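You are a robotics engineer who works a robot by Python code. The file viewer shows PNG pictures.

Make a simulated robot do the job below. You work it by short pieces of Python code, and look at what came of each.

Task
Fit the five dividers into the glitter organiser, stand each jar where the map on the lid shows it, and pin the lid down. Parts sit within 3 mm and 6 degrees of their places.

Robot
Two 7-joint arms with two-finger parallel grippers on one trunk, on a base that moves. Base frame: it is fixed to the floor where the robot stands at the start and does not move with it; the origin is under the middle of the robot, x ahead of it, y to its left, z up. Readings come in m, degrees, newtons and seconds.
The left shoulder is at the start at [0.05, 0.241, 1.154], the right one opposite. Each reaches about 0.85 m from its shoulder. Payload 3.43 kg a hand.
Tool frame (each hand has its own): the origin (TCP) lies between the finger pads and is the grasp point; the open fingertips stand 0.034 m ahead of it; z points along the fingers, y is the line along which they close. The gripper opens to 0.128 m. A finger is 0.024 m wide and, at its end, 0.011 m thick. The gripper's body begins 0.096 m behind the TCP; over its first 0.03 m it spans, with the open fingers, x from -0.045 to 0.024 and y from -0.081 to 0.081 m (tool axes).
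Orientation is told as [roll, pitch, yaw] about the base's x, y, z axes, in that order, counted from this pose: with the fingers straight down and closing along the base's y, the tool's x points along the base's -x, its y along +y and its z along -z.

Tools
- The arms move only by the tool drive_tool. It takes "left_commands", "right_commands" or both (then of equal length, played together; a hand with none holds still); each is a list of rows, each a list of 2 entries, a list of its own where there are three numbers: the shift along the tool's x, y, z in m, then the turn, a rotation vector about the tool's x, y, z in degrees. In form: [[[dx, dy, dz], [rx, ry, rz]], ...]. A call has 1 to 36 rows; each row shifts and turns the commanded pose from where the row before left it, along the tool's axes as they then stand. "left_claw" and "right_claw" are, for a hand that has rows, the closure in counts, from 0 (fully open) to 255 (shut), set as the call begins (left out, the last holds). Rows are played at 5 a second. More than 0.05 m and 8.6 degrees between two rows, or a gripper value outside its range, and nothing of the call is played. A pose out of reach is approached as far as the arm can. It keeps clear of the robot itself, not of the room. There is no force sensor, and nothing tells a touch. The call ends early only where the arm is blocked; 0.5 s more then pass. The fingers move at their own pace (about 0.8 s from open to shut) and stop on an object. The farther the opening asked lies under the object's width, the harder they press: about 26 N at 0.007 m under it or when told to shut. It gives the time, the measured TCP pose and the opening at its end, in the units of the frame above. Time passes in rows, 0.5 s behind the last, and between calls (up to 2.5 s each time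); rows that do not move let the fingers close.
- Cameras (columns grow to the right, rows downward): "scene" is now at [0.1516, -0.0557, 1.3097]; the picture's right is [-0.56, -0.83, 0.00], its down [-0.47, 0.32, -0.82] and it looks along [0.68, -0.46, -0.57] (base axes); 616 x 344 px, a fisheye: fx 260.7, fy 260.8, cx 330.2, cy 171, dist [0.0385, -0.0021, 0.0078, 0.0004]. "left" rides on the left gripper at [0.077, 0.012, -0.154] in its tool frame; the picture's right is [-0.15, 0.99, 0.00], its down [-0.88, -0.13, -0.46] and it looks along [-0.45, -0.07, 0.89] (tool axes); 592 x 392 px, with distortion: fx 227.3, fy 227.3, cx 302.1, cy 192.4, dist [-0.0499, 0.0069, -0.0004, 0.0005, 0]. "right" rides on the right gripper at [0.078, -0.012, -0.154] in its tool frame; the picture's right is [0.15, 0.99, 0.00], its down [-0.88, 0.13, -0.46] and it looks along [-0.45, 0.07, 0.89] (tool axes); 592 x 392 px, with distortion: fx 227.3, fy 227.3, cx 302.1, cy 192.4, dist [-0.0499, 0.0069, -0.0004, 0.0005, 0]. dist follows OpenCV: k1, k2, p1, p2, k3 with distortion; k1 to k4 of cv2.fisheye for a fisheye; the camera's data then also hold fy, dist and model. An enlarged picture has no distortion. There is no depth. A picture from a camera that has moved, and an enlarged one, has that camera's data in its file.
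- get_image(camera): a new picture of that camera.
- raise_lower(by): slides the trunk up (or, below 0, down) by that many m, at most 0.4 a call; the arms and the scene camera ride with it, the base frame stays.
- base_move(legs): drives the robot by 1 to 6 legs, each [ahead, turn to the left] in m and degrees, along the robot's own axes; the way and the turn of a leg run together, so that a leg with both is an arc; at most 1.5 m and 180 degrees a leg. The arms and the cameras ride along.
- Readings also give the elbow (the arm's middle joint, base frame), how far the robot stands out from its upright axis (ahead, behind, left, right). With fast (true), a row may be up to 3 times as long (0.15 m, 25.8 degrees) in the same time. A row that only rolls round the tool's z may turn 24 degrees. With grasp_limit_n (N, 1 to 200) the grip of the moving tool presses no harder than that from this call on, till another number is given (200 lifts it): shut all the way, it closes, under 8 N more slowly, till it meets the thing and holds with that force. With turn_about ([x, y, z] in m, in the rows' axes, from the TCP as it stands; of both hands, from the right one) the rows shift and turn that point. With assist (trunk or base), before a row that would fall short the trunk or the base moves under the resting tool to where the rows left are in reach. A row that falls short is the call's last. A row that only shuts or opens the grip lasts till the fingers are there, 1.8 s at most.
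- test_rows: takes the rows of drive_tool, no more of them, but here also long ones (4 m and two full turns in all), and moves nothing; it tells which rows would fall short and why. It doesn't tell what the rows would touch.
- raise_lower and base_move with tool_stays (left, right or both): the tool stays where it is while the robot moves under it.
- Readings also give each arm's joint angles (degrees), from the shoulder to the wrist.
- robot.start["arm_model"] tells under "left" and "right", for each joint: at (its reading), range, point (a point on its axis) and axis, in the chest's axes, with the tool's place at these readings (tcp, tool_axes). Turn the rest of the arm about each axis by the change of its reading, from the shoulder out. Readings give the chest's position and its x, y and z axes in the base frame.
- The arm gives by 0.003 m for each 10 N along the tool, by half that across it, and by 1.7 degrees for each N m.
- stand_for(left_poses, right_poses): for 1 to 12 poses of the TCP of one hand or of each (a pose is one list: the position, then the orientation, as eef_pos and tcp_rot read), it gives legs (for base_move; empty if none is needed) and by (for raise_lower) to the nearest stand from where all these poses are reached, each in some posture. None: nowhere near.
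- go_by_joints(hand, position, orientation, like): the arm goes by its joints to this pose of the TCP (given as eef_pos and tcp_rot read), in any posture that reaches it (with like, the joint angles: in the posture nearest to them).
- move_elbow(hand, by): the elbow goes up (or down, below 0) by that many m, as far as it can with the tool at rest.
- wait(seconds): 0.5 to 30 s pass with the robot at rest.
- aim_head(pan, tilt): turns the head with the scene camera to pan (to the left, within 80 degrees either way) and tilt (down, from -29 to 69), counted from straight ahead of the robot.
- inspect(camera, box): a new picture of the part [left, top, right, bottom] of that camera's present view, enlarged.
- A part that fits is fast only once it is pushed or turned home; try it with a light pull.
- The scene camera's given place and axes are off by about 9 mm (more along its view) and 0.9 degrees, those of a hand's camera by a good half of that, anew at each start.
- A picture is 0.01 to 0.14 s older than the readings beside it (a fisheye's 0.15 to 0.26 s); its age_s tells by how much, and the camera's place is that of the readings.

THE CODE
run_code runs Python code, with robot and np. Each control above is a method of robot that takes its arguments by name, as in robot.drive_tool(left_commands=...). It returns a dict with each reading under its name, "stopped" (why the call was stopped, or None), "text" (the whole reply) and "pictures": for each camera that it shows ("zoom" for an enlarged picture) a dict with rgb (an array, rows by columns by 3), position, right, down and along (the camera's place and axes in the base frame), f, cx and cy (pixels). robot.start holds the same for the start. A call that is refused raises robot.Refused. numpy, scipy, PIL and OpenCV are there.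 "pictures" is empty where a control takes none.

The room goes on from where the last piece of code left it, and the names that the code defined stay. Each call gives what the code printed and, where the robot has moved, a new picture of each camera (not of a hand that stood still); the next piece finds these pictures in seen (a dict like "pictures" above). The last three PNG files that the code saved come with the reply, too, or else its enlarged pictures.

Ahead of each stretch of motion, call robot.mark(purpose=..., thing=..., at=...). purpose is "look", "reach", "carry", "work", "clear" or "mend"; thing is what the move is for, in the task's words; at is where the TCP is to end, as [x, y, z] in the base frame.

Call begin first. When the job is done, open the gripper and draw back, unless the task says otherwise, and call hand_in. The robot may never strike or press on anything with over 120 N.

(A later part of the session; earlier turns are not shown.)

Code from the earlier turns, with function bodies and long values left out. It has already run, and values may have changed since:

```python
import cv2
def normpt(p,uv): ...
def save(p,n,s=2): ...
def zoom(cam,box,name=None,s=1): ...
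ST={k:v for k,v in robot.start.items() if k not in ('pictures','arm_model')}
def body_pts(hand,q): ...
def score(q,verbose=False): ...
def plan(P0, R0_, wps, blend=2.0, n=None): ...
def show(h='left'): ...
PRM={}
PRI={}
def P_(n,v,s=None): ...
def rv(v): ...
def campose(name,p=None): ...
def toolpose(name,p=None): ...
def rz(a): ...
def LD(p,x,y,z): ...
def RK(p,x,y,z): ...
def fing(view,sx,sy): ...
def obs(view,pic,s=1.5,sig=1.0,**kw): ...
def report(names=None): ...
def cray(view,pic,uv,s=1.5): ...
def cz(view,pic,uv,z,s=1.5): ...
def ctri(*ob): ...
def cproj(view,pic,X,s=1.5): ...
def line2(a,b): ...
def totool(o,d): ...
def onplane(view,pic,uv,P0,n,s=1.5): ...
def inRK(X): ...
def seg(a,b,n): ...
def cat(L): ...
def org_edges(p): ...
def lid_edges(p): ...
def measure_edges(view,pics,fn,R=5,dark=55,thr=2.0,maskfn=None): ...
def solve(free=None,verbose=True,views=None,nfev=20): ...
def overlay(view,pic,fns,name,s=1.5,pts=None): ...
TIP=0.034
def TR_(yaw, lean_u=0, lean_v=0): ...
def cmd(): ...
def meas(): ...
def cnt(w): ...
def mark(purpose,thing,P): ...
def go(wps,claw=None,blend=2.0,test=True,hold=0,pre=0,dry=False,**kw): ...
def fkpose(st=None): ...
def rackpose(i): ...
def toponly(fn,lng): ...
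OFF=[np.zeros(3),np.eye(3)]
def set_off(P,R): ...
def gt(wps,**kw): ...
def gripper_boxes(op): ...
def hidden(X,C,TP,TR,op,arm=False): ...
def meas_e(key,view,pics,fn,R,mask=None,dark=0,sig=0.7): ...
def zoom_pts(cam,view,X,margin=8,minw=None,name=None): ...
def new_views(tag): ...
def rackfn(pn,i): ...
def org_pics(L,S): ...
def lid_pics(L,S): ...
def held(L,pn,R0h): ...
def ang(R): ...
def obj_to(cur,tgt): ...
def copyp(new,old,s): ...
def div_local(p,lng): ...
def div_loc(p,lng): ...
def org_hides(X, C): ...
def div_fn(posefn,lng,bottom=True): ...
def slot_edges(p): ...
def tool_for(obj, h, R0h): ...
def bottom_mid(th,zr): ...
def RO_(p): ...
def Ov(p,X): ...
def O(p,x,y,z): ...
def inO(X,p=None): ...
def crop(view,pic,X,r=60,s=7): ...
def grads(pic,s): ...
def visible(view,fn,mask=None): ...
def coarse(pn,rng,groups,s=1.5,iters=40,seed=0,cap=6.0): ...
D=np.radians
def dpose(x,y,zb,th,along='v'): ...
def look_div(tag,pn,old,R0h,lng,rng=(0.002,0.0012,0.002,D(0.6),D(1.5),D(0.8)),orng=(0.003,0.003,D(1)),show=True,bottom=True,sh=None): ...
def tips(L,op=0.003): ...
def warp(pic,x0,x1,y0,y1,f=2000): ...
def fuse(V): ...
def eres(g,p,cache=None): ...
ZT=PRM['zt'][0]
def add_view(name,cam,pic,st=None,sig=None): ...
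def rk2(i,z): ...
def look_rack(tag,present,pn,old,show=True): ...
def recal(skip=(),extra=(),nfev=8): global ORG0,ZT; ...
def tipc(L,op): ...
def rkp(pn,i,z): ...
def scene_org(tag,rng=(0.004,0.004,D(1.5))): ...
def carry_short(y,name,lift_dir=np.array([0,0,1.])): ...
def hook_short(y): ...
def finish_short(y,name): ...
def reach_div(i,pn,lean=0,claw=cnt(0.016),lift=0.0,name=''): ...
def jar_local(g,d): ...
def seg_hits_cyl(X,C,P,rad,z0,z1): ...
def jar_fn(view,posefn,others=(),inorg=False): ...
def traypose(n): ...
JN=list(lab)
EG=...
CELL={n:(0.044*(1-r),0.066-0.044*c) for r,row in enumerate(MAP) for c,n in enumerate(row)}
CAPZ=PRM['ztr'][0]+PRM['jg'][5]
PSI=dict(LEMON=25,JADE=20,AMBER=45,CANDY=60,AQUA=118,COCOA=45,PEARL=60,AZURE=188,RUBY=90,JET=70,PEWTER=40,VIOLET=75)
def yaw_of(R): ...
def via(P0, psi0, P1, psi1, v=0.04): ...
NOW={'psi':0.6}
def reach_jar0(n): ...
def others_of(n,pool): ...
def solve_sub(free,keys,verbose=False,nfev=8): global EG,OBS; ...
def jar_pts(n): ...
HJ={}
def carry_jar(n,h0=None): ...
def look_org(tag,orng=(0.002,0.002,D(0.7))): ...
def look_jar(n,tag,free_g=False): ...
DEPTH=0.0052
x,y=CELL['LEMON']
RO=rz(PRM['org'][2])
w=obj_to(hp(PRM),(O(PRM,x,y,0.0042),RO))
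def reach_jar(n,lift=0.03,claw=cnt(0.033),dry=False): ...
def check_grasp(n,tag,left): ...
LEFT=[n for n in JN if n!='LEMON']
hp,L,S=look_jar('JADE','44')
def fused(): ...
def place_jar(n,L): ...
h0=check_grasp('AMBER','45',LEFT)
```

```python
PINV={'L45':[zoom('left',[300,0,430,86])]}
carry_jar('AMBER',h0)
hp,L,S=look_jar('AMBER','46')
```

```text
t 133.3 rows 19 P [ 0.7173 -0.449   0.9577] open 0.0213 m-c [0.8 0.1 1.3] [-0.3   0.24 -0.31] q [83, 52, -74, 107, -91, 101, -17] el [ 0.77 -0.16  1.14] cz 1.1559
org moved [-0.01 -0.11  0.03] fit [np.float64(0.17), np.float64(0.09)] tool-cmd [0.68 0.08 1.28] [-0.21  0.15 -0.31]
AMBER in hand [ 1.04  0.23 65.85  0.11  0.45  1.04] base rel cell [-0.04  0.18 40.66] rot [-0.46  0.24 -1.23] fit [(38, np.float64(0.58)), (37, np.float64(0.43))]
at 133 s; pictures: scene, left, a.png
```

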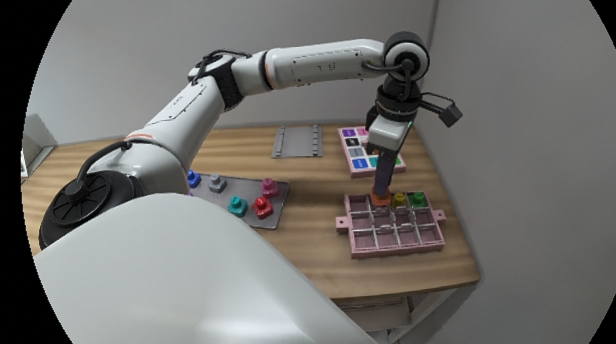

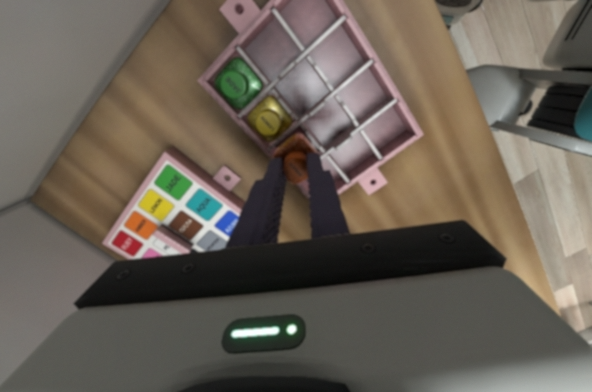

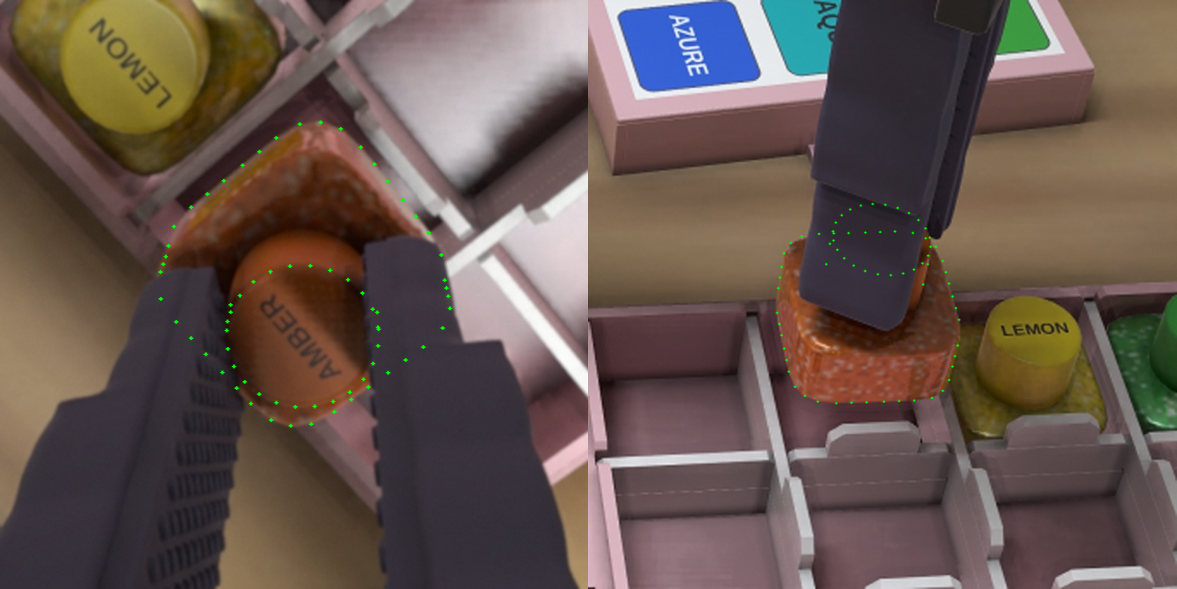

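```python
OFFO=np.array([0.0004,0.0001,0.0005]);OFFT=np.array([0.0016,-0.0003,-0.0003])
def reach_jar(n,lift=0.03,claw=cnt(0.033)):
    G=np.array([*PRM['J_'+n][:2],ZT+CAPZ-DEPTH+TIP])-OFFT+OFF[0];R=TR_(PSI[n])
    Pc,Rc=cmd();p0=Pc+OFF[0];R0t=OFF[1]@Rc;top=p0+[0,0,lift]
    w=[(top,R0t,0.018)]+via(top,NOW['psi'],G+[0,0,0.036],PSI[n],0.045)+[(G+[0,0,0.012],R,0.016),(G,R,0.008)]
    mark('reach','jar '+n,G)
    gt(w,claw=claw,pre=1,blend=2.0,hold=1);NOW['psi']=PSI[n]
    return G
OFF[0]=OFFO.copy();OFF[1]=rv(D([-0.2,0.0,-0.3]))
TAG=[46]
def nt(): TAG[0]+=1;return str(TAG[0])
def next_jar(n,dmin=3.8,dmax=8.5):
    global hp,L,S
    reach_jar(n);h0=check_grasp(n,nt(),LEFT);d=(TIP+PRM['jg'][5]-h0[2])*1000
    zoom('scene',[330,172,455,272],'c.png',1.0)
    assert dmin<d<dmax and abs(h0[0])<0.004,'grasp off'
    carry_jar(n,h0);hp,L,S=look_jar(n,nt())
place_jar('AMBER',L);next_jar('CANDY')
```

```text
t 134.6 rows 5 P [ 0.718  -0.4496  0.937 ] open 0.0213 m-c [1.7 0.2 0.3] [-0.26 -0.05 -0.55] q [81, 52, -76, 107, -93, 99, -16] el [ 0.77 -0.16  1.13] cz 1.1559
  entry: drift [ 0.9 -0.1 -1. ] shift in grip mm [ 0.1 -0.1] 0.96
t 135.8 rows 4 P [ 0.7154 -0.4506  0.9208] open 0.0213 m-c [-0.9 -0.9  1.1] [-0.31 -0.14 -0.55] q [79, 52, -76, 107, -95, 97, -16] el [ 0.77 -0.16  1.12] cz 1.156
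t 139.4 rows 15 P [ 0.7787 -0.2069  0.9193] open 0.0332 m-c [ 2.  -0.3 -0.8] [-0.25 -0.09 -0.  ] q [76, 101, -77, 124, -88, 88, -47] el [0.67 0.08 1.16] cz 1.152
CANDY jar in hand [ 0.4  0.4 66.8] depth 4.8 view [-0.1 -0.7  0.8] tool-cmd [ 2.  -0.1  0.1]
t 143.8 rows 19 P [ 0.6731 -0.4052  0.957 ] open 0.0212 m-c [1.9 1.  1.1] [-0.56  0.05 -0.37] q [84, 59, -75, 122, -88, 100, 71] el [ 0.77 -0.12  1.14] cz 1.1549
org moved [ 0.1   0.08 -0.07] fit [np.float64(0.16), np.float64(0.09)] tool-cmd [1.01 1.16 0.96] [-0.6   0.09 -0.42]
CANDY in hand [ 0.99  0.09 66.85 -0.26  0.21 -0.75] base rel cell [ 0.71  0.08 38.89] rot [-0.74  0.14  0.69] fit [(35, np.float64(0.3)), (38, np.float64(0.43))]
at 144 s; pictures: scene, left, b.png, c.png, a.png
```

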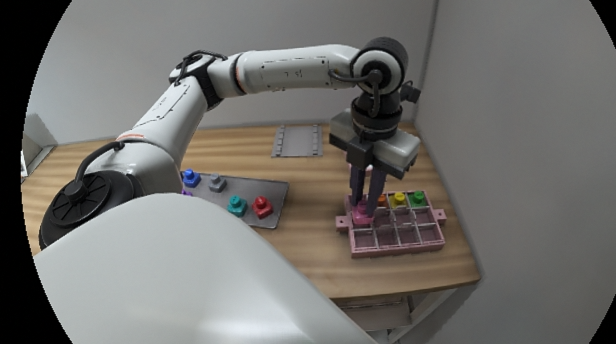

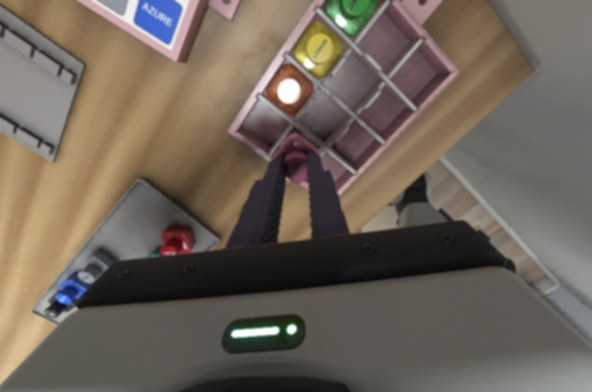

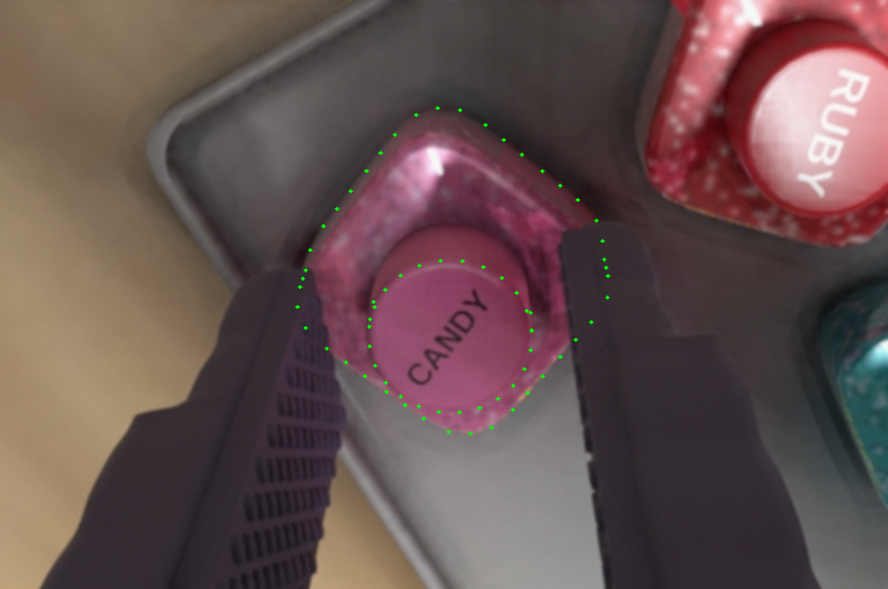

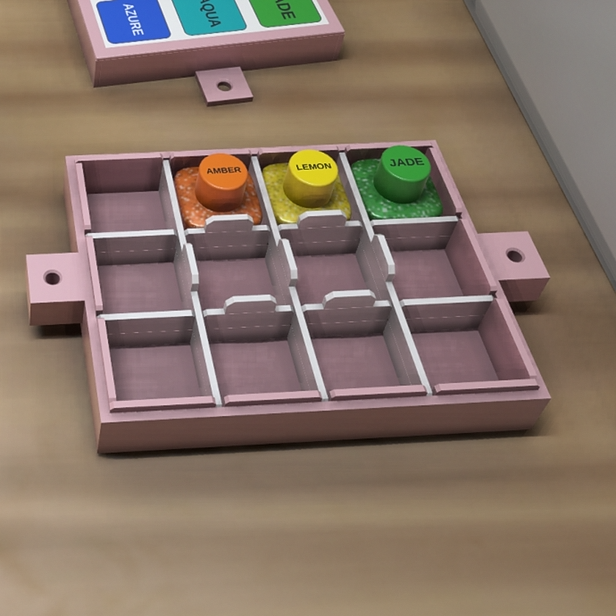

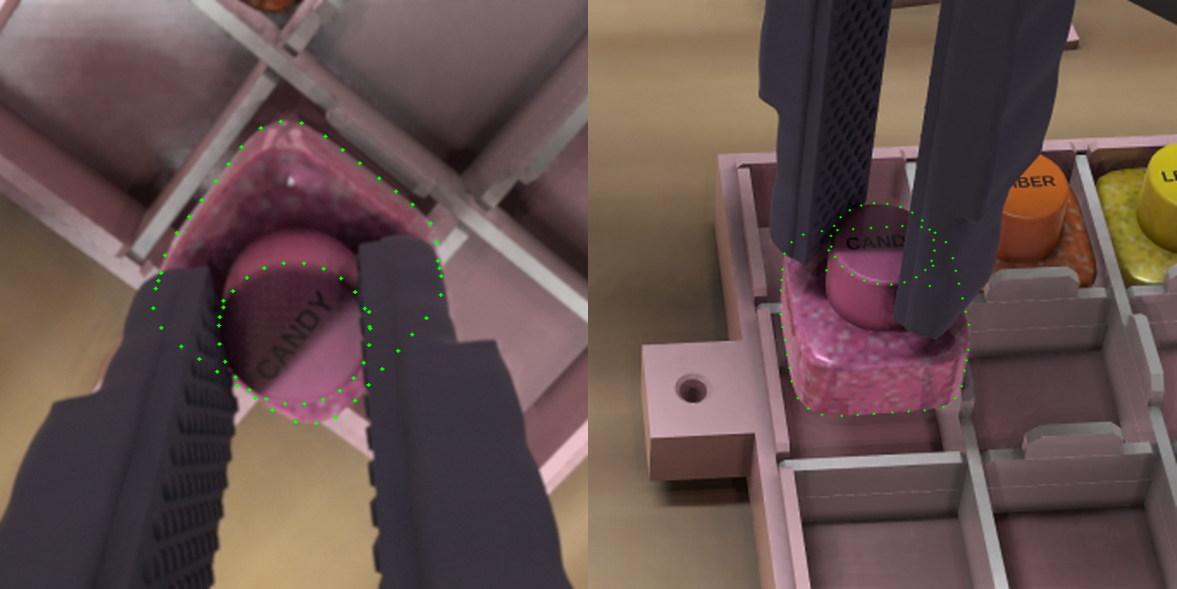

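```python
PSI['AQUA']=110
place_jar('CANDY',L);next_jar('AQUA')
```

```text
t 145.1 rows 4 P [ 0.6712 -0.4072  0.9392] open 0.0212 m-c [ 0.8 -0.   1.2] [-0.59  0.23 -0.27] q [82, 58, -76, 121, -90, 99, 70] el [ 0.77 -0.12  1.13] cz 1.1549
  entry: drift [ 0.3 -1.3  0.6] shift in grip mm [0. 0.] 1.0
t 146.3 rows 4 P [ 0.6715 -0.4066  0.9221] open 0.0212 m-c [1.2 0.6 1.1] [-0.51  0.16 -0.27] q [80, 58, -77, 122, -92, 97, 70] el [ 0.77 -0.13  1.13] cz 1.1549
t 149.9 rows 15 P [ 0.7244 -0.1403  0.9197] open 0.0333 m-c [ 0.7  0.1 -0.4] [-0.08  0.26 -0.2 ] q [79, 119, -82, 136, -87, 85, -2] el [0.59 0.13 1.18] cz 1.1526
AQUA jar in hand [ 0.2 -0.1 66. ] depth 5.6 view [ 0.  -0.5  0. ] tool-cmd [ 1.6 -0.2 -0.7]
t 154.5 rows 20 P [ 0.6733 -0.5386  0.9573] open 0.0209 m-c [ 0.2 -0.2  2.2] [-0.34  0.03 -0.14] q [87, 35, -79, 94, -91, 99, -37] el [ 0.75 -0.25  1.14] cz 1.1541
org moved [ 0.07 -0.04  0.08] fit [np.float64(0.28), np.float64(0.17)] tool-cmd [-0.07  0.27  1.82] [-0.25  0.1  -0.07]
AQUA in hand [ 0.01 -0.1  65.59 -0.13  0.28  0.39] base rel cell [-0.54  0.16 40.19] rot [-0.08  0.4  -0.23] fit [(32, np.float64(0.41)), (37, np.float64(0.42))]
at 155 s; pictures: scene, left, b.png, c.png, a.png
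```

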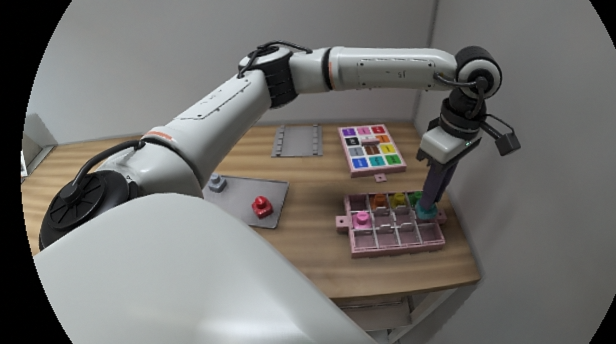

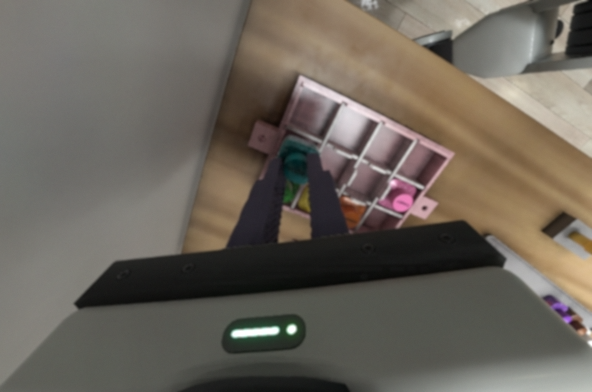

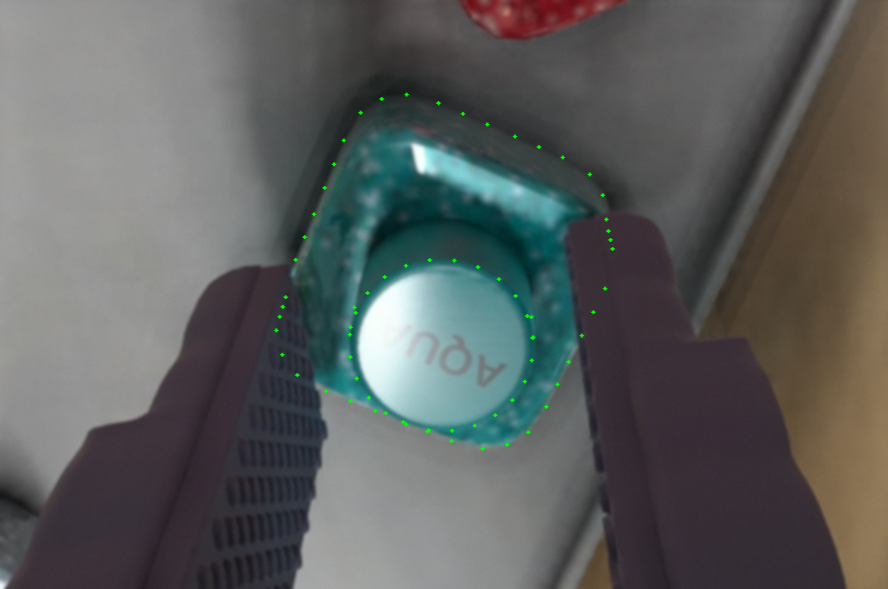

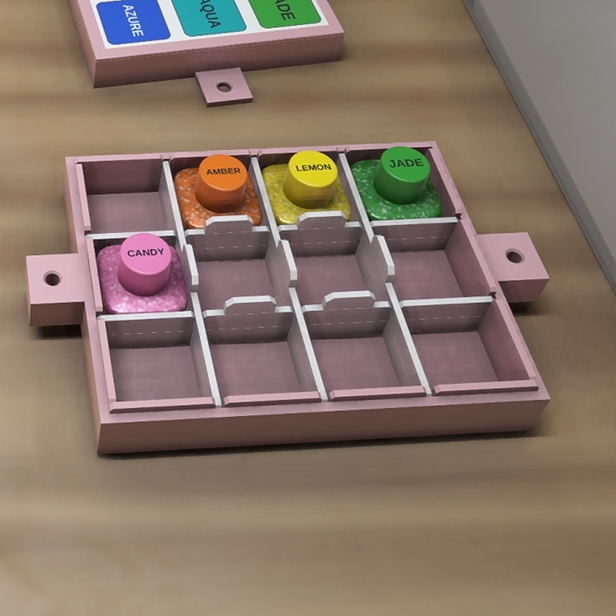

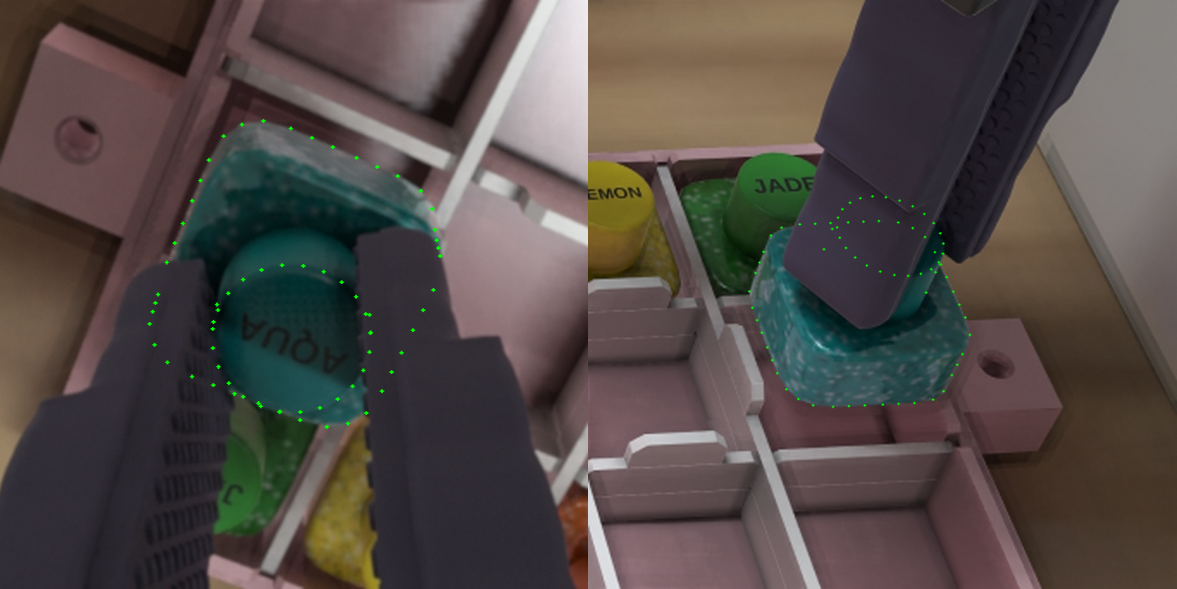

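```python
def offt(n):
    v=PRM['J_'+n][1];return np.array([0.0018,np.interp(v,[-0.06,0.136],[-0.0002,-0.001]),np.interp(v,[-0.06,0.136],[-0.0002,-0.0022])])
def next_jar(n,dmin=3.8,dmax=8.5):
    global hp,L,S,OFFT
    OFFT=offt(n)
    reach_jar(n);h0=check_grasp(n,nt(),LEFT);d=(TIP+PRM['jg'][5]-h0[2])*1000
    zoom('scene',[330,172,455,272],'c.png',1.0)
    assert dmin<d<dmax and abs(h0[0])<0.004,'grasp off'
    carry_jar(n,h0);hp,L,S=look_jar(n,nt())
place_jar('AQUA',L);next_jar('COCOA',dmax=7.0)
```

```text
t 155.6 rows 4 P [ 0.6737 -0.5378  0.9361] open 0.0209 m-c [0.5 0.8 0.2] [-0.37 -0.01 -0.18] q [86, 35, -80, 95, -93, 97, -37] el [ 0.75 -0.25  1.14] cz 1.1541
  entry: drift [ 0.1  1.  -0.7] shift in grip mm [0. 0.] 0.99
t 156.7 rows 4 P [ 0.6732 -0.5379  0.9213] open 0.0209 m-c [-0.   0.8  2.4] [-0.37 -0.01 -0.28] q [84, 35, -81, 95, -95, 96, -37] el [ 0.75 -0.25  1.13] cz 1.1541
t 162.1 rows 23 P [0.7606 0.0678 0.92  ] open 0.0329 m-c [ 3.1 -0.1 -1.3] [-0.34  0.14 -0.4 ] q [87, 141, -89, 112, -88, 88, -114] el [0.47 0.16 1.17] cz 1.1514
COCOA jar in hand [ 0.7  0.7 67.1] depth 4.5 view [-0.3 -1.1  0.5] tool-cmd [ 2.9 -0.5 -0.8]
t 167.5 rows 24 P [ 0.6736 -0.4937  0.9572] open 0.0215 m-c [0.6 0.2 1. ] [-0.41  0.24 -0.27] q [85, 43, -76, 105, -91, 101, -8] el [ 0.76 -0.21  1.14] cz 1.1557
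org moved [-0.1   0.01 -0.02] fit [np.float64(0.21), np.float64(0.09)] tool-cmd [0.84 0.97 2.08] [-0.37  0.14 -0.32]
COCOA in hand [ 0.78 -0.04 66.84  0.87  0.79  0.47] base rel cell [ 0.37  0.52 40.33] rot [-1.3  -0.19 -0.46] fit [(37, np.float64(0.56)), (31, np.float64(0.47))]
at 168 s; pictures: scene, left, b.png, c.png, a.png
```

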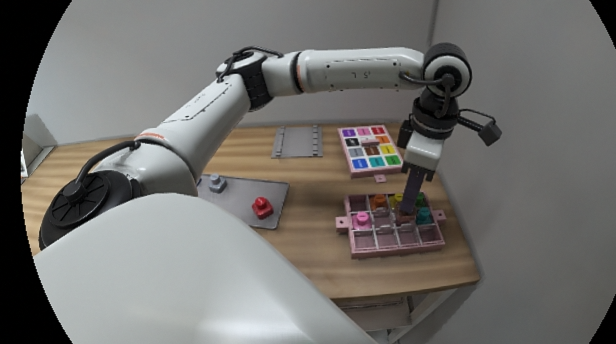

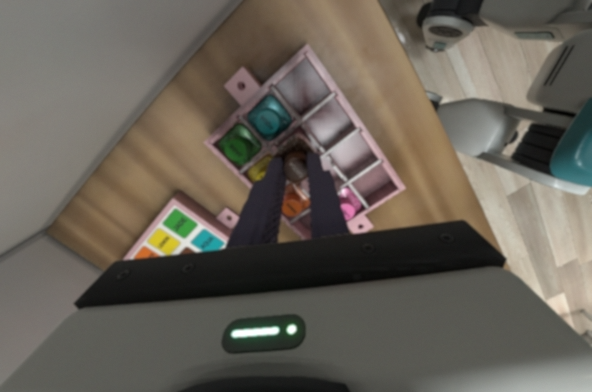

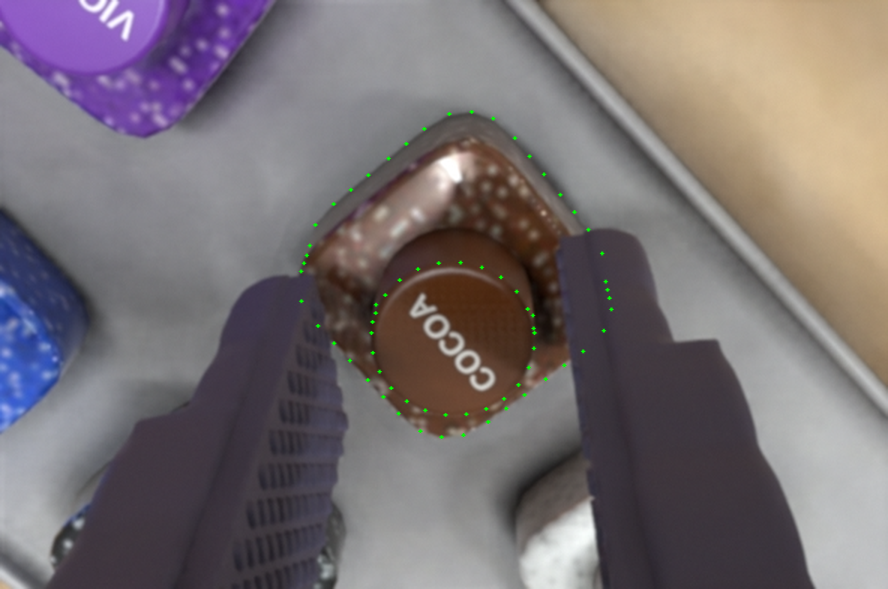

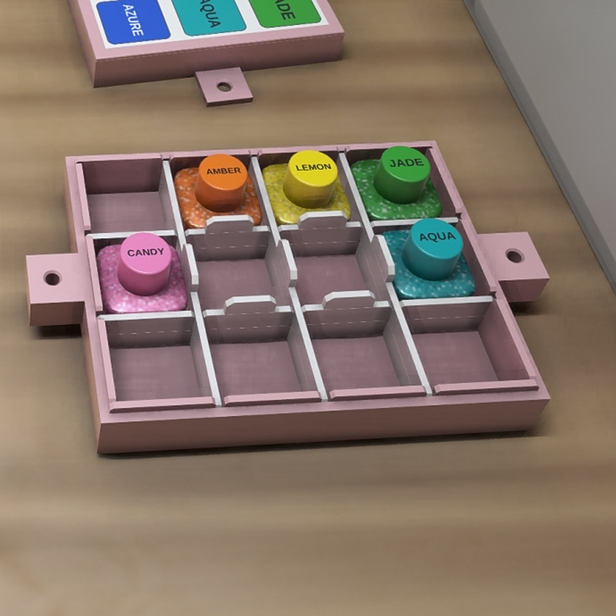

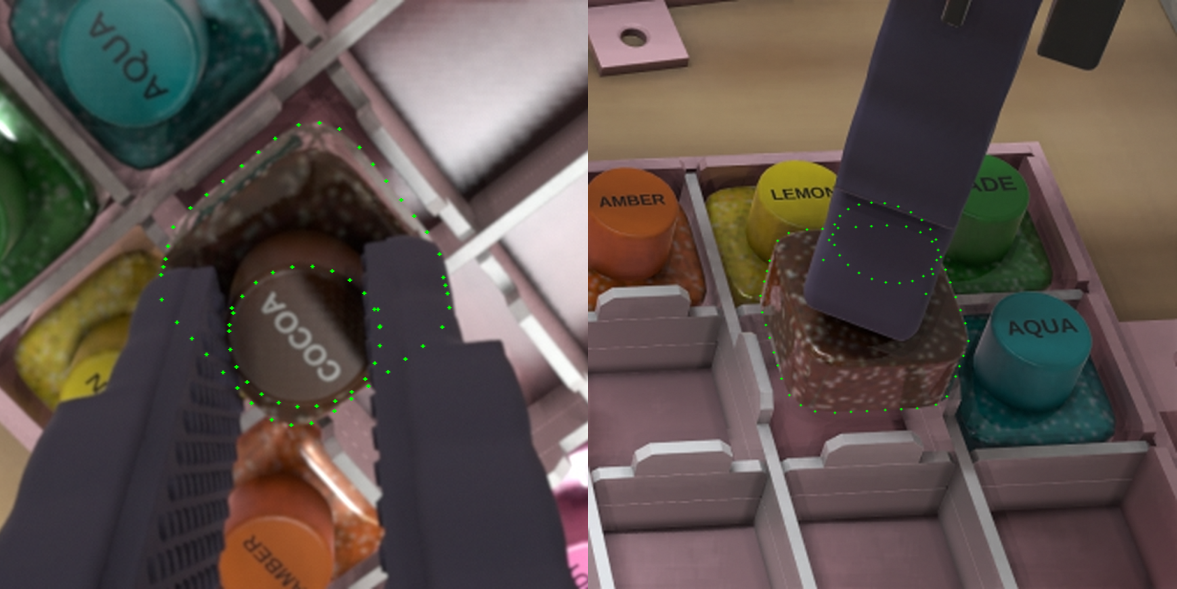

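```python
def offt(n):
    v=PRM['J_'+n][1];return np.array([np.interp(v,[-0.06,0.06],[0.0018,0.0025]),np.interp(v,[-0.06,0.136],[-0.0002,-0.0008]),np.interp(v,[-0.06,0.136],[0.0,-0.0016])])
PRM['hj'+L[1:]][3:5]*=0.4
place_jar('COCOA',L);next_jar('PEARL',dmax=7.0)
```

```text
t 168.7 rows 4 P [ 0.6743 -0.4943  0.9383] open 0.0215 m-c [1.7 0.9 1.4] [-0.5   0.18 -0.43] q [83, 42, -77, 104, -93, 99, -8] el [ 0.76 -0.21  1.13] cz 1.1557
  entry: drift [ 0.6 -0.6 -0.6] shift in grip mm [0. 0.] 1.0
t 169.9 rows 4 P [ 0.6729 -0.4956  0.9231] open 0.0215 m-c [ 0.3 -0.4  3.2] [-0.55  0.09 -0.43] q [81, 42, -78, 104, -95, 97, -8] el [ 0.76 -0.21  1.12] cz 1.1558
t 175.1 rows 23 P [0.7791 0.1237 0.9199] open 0.0332 m-c [ 2.9 -0.1 -1.4] [-0.41  0.24 -0.3 ] q [86, 140, -89, 100, -87, 87, -110] el [0.48 0.16 1.17] cz 1.1518
PEARL jar in hand [-0.3 -0.7 66.1] depth 5.5 view [-0.7 -0.6 -0.4] tool-cmd [ 1.9 -0.3 -1.7]
t 180.5 rows 24 P [ 0.6735 -0.4499  0.9564] open 0.0216 m-c [1.1 0.6 1.1] [-0.32 -0.08 -0.26] q [82, 50, -73, 113, -90, 102, 100] el [ 0.77 -0.17  1.13] cz 1.1548
org moved [-0.08  0.03 -0.02] fit [np.float64(0.22), np.float64(0.08)] tool-cmd [ 0.04 -0.16  1.37] [-0.28 -0.07 -0.28]
PEARL in hand [-0.58 -0.21 66.77  0.26 -0.15 -0.17] base rel cell [-0.4  -0.05 38.74] rot [0.18 0.02 0.21] fit [(34, np.float64(0.39)), (36, np.float64(0.43))]
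at 181 s; pictures: scene, left, b.png, c.png, a.png
```

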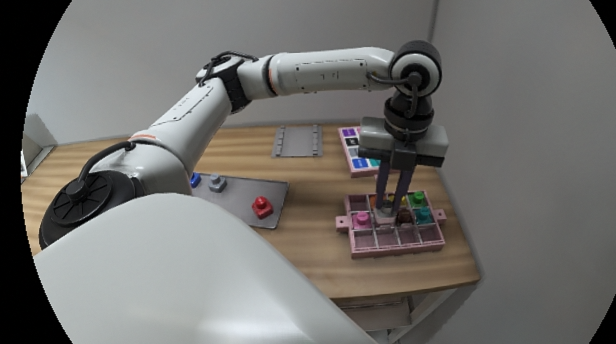

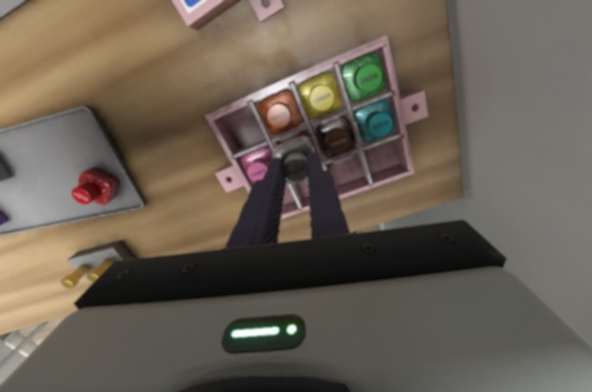

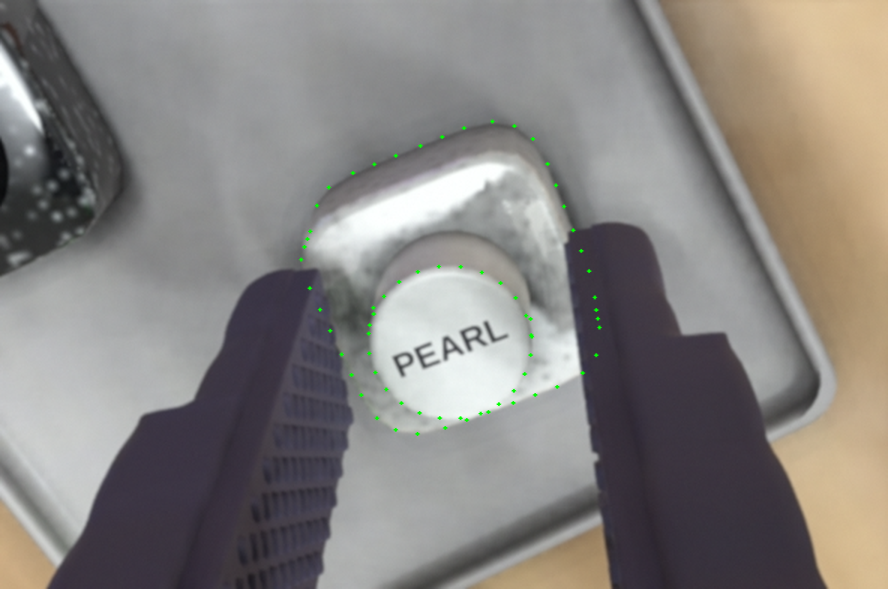

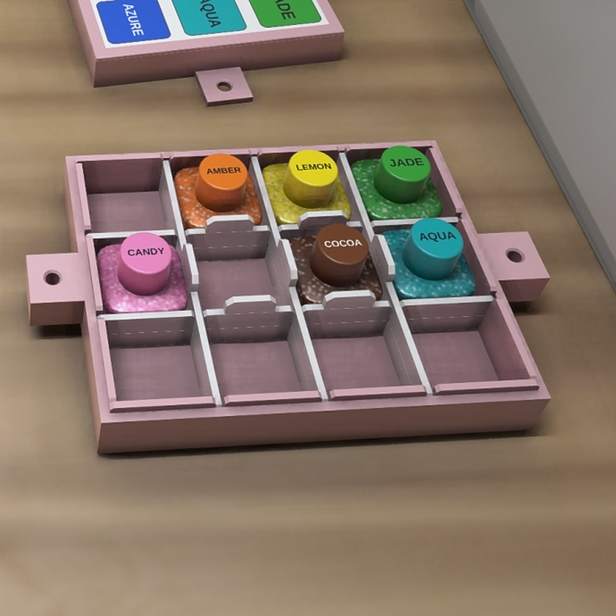

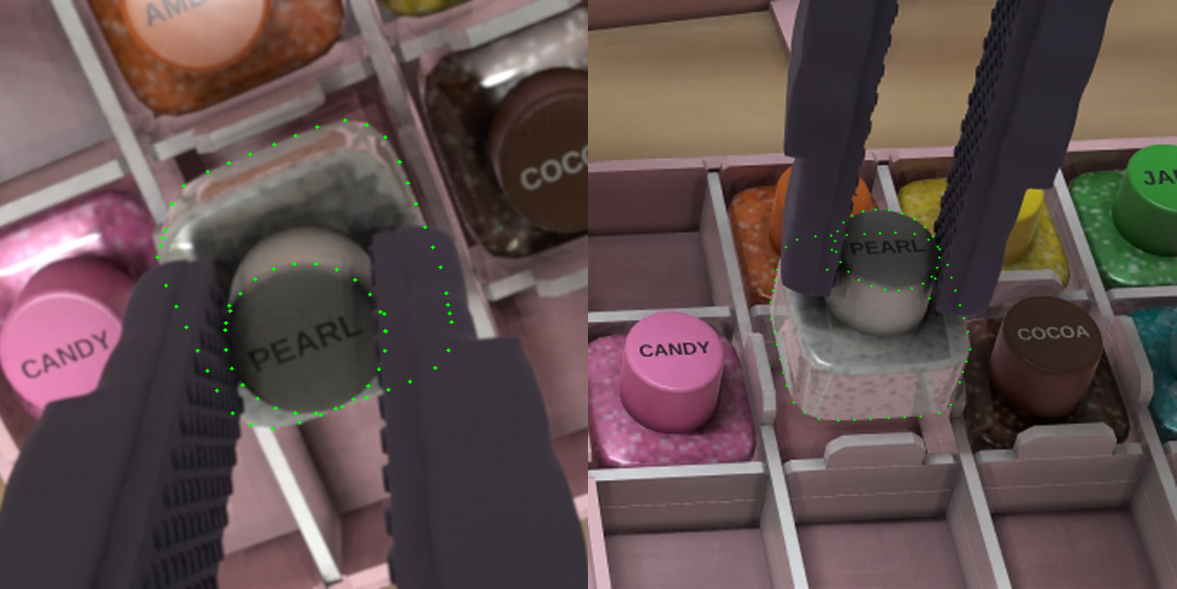

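```python
place_jar('PEARL',L); next_jar('AZURE')
```

```text
t 181.7 rows 4 P [ 0.6745 -0.4489  0.9389] open 0.0216 m-c [1.7 1.4 1.3] [-0.14 -0.05 -0.05] q [80, 50, -74, 114, -93, 100, 100] el [ 0.77 -0.17  1.12] cz 1.1548
  entry: drift [ 0.9  0.8 -0.3] shift in grip mm [0. 0.] 0.99
t 182.7 rows 4 P [ 0.6737 -0.4505  0.9222] open 0.0216 m-c [ 1.  -0.2  1.6] [-0.14 -0.05 -0.05] q [78, 50, -75, 114, -95, 98, 100] el [ 0.77 -0.17  1.12] cz 1.1548
t 187.4 rows 20 P [0.8164 0.0049 0.9191] open 0.0333 m-c [ 3.3  0.5 -1.2] [-0.31  0.08 -0.1 ] q [78, 128, -85, 109, -84, 83, 40] el [0.55 0.14 1.19] cz 1.1527
AZURE jar in hand [ 0.3 -0.5 66.1] depth 5.5 view [-0.4 -0.6  0.2] tool-cmd [ 2.  -0.8 -0.9]
t 194.0 rows 30 P [ 0.6304 -0.5374  0.9568] open 0.0214 m-c [1.2 1.4 1.6] [-0.2  -0.   -0.21] q [88, 32, -81, 100, -90, 98, -39] el [ 0.75 -0.27  1.15] cz 1.153
org moved [0.19 0.03 0.  ] fit [np.float64(0.2), np.float64(0.11)] tool-cmd [0.82 0.51 1.09] [-0.18  0.03 -0.25]
AZURE in hand [ 0.64 -0.25 65.01  0.18  0.13  0.32] base rel cell [-0.01  0.02 40.11] rot [-0.18  0.06 -0.28] fit [(33, np.float64(0.38)), (36, np.float64(0.41))]
at 194 s; pictures: scene, left, b.png, c.png, a.png
```

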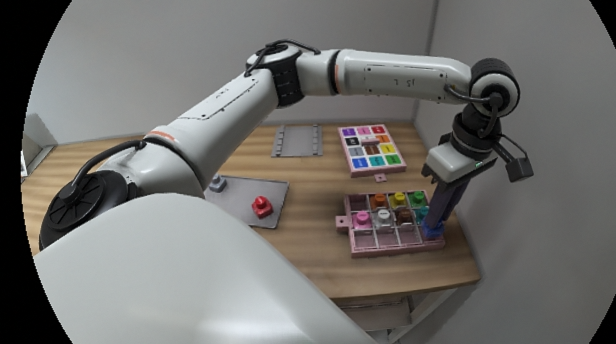

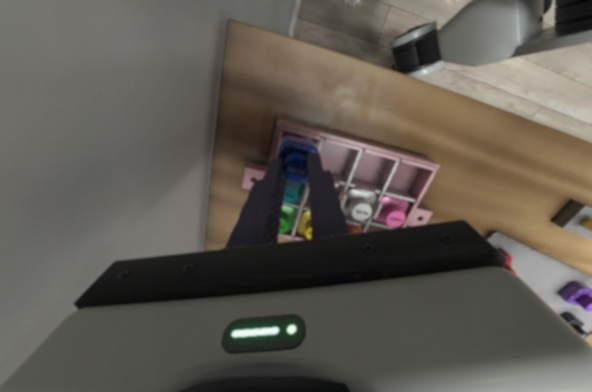

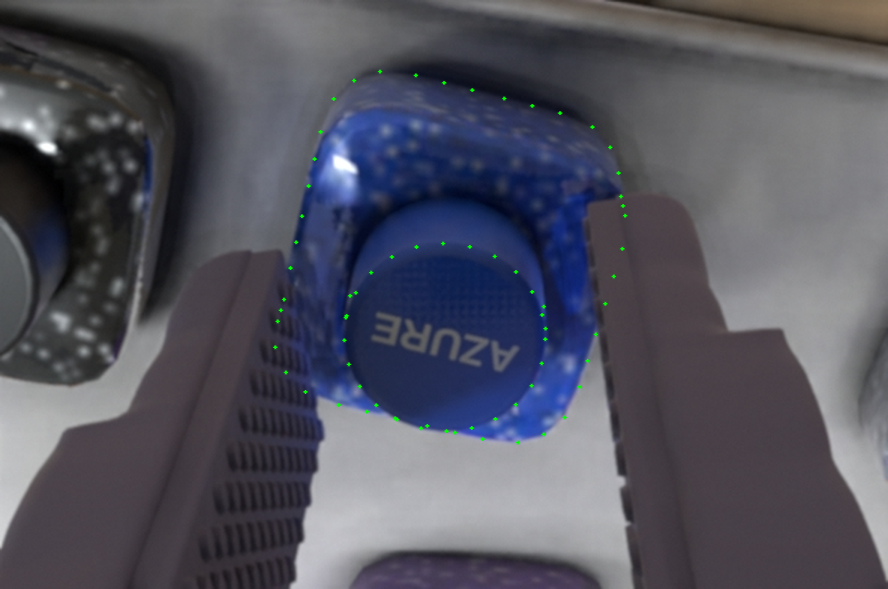

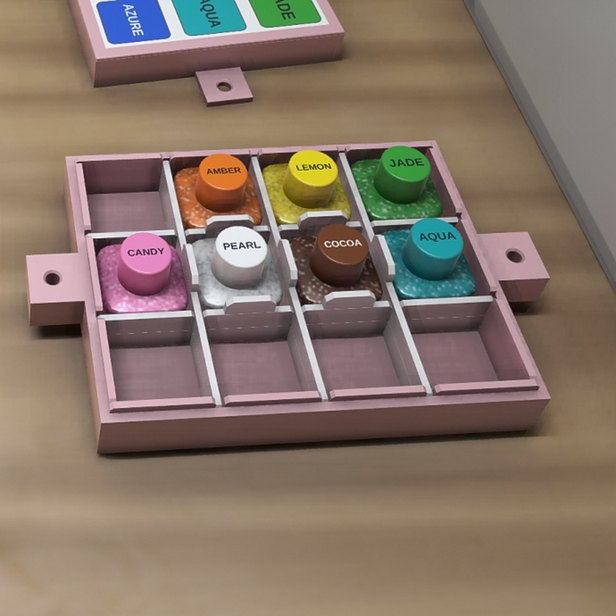

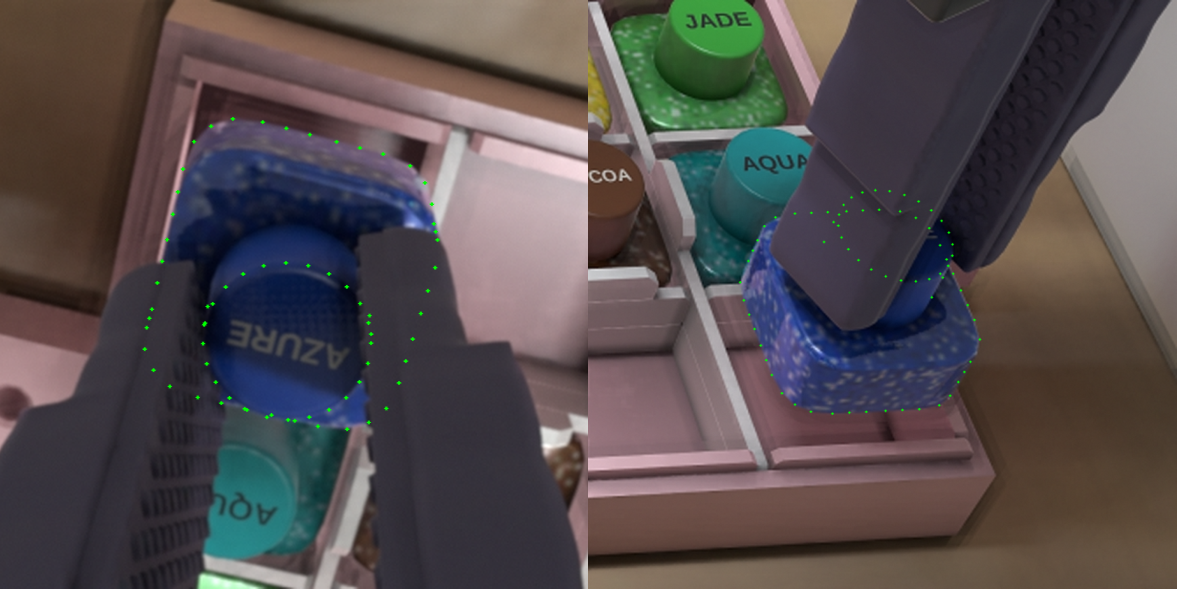

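```python
place_jar('AZURE',L); next_jar('RUBY')
```

```text
t 195.3 rows 4 P [ 0.6299 -0.5385  0.9375] open 0.0214 m-c [0.8 0.5 1.4] [-0.38  0.05 -0.49] q [86, 32, -82, 100, -92, 97, -39] el [ 0.75 -0.26  1.14] cz 1.153
  entry: drift [0.1 0.  0.2] shift in grip mm [0. 0.] 0.98
t 196.5 rows 4 P [ 0.6298 -0.5381  0.9195] open 0.0214 m-c [0.6 0.9 0.4] [-0.42  0.15 -0.49] q [85, 33, -83, 100, -94, 95, -39] el [ 0.75 -0.26  1.13] cz 1.153
t 200.6 rows 17 P [ 0.7223 -0.1973  0.9174] open 0.0333 m-c [ 2.4  1.  -2.4] [-0.4  0.1 -0.2] q [80, 106, -81, 136, -88, 87, -10] el [0.65 0.09 1.17] cz 1.1531
RUBY jar in hand [ 0.1  0.4 65. ] depth 6.6 view [-0.1 -0.8  0.6] tool-cmd [ 2.4  0.  -1.4]
t 206.2 rows 25 P [ 0.7157 -0.4051  0.9553] open 0.0211 m-c [-0.1  0.9  1.2] [-0.42  0.03 -0.08] q [85, 61, -76, 115, -89, 99, -112] el [ 0.77 -0.11  1.14] cz 1.1536
org moved [-0.1  -0.05  0.02] fit [np.float64(0.21), np.float64(0.11)] tool-cmd [0.9  1.18 1.01] [-0.45 -0.01 -0.11]
RUBY in hand [ 0.56 -0.09 65.03  0.3   1.13  0.69] base rel cell [ 0.26  1.   39.14] rot [ 0.21  1.09 -0.54] fit [(35, np.float64(0.47)), (36, np.float64(0.65))]
at 206 s; pictures: scene, left, b.png, c.png, a.png
```

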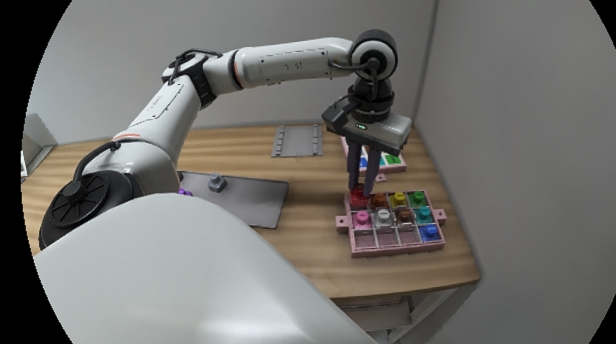

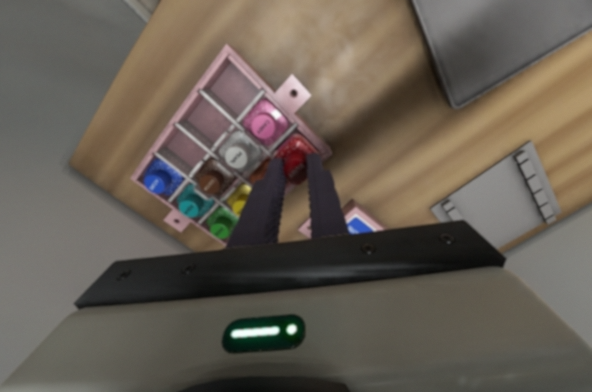

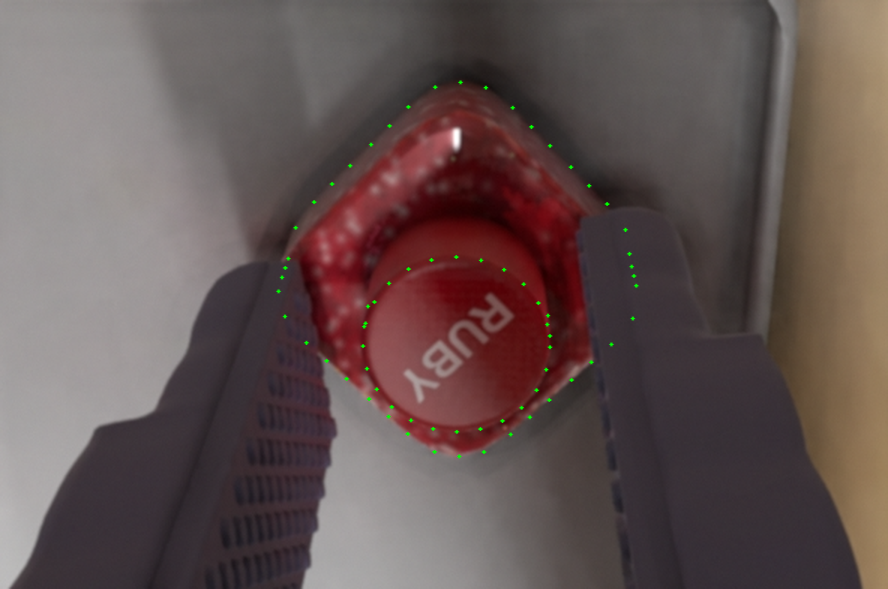

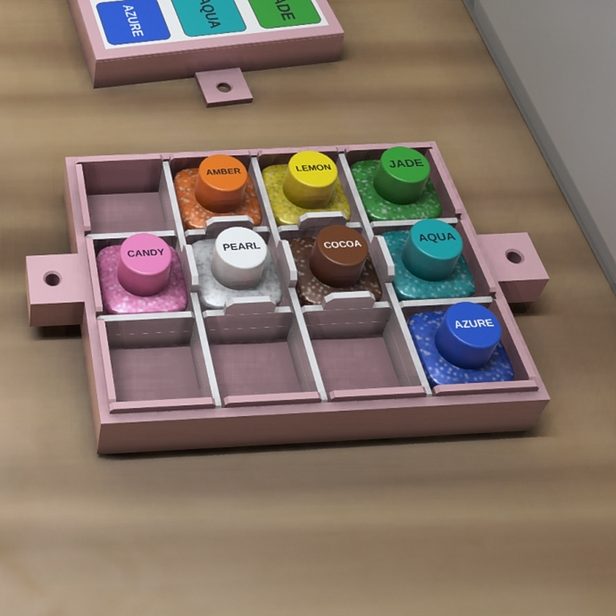

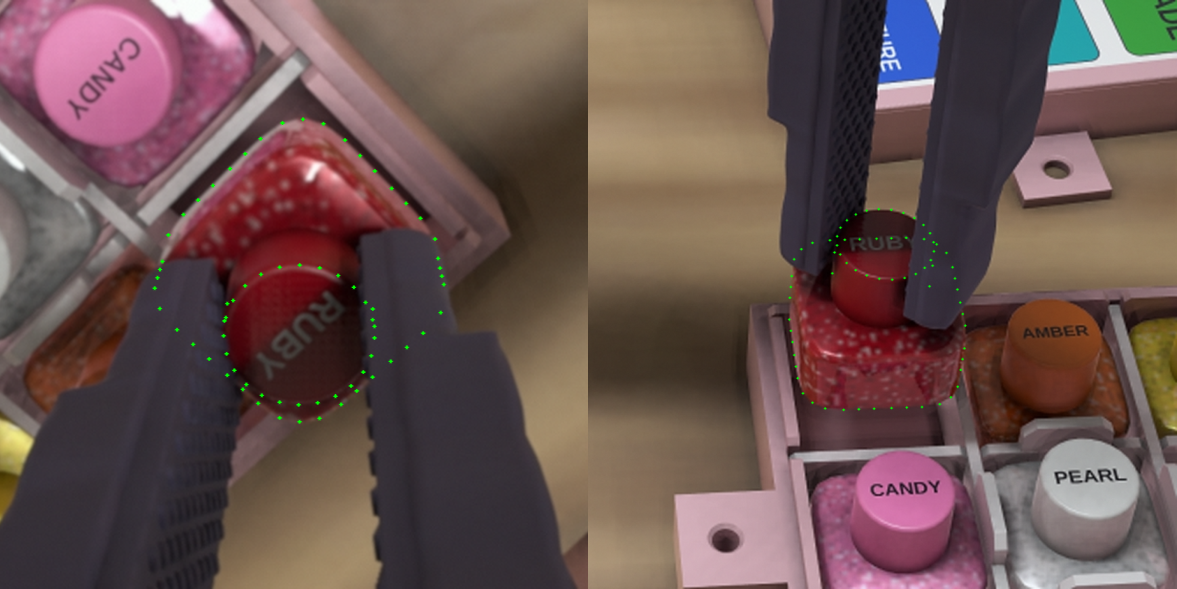

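```python
place_jar('RUBY',L); next_jar('JET')
```

```text
t 207.4 rows 4 P [ 0.7147 -0.4068  0.9354] open 0.0211 m-c [ 0.3  0.  -0.6] [-0.22 -0.1  -0.12] q [83, 61, -78, 116, -92, 97, -110] el [ 0.77 -0.11  1.14] cz 1.1536
  entry: drift [-0.3 -1.1 -1. ] shift in grip mm [0. 0.] 0.94
t 208.4 rows 4 P [ 0.7148 -0.4078  0.9204] open 0.0211 m-c [ 0.4 -1.   1.4] [-0.22 -0.1  -0.12] q [81, 61, -79, 116, -94, 95, -110] el [ 0.77 -0.11  1.13] cz 1.1536
t 213.3 rows 22 P [0.8228 0.0606 0.9198] open 0.033 m-c [ 1.9  0.  -1. ] [-0.26  0.13 -0.2 ] q [82, 130, -88, 100, -86, 86, -89] el [0.54 0.15 1.18] cz 1.1507
JET jar in hand [-0.  -0.7 66.4] depth 5.2 view [ 0.5 -0.6 -0.2] tool-cmd [ 2.1 -0.3 -0.9]
t 218.5 rows 23 P [ 0.6287 -0.4503  0.9559] open 0.0215 m-c [0.6 0.6 0.3] [-0.21 -0.1  -0.18] q [86, 47, -77, 119, -88, 100, -62] el [ 0.77 -0.19  1.14] cz 1.1506
org moved [-0.03  0.04 -0.01] fit [np.float64(0.24), np.float64(0.1)] tool-cmd [0.56 1.21 1.37] [-0.23 -0.1  -0.23]
JET in hand [-1.    0.17 66.19 -0.27 -0.09  0.87] base rel cell [ 1.31  1.13 39.62] rot [ 0.21 -0.2  -0.8 ] fit [(32, np.float64(0.41)), (36, np.float64(0.53))]
at 219 s; pictures: scene, left, b.png, c.png, a.png
```

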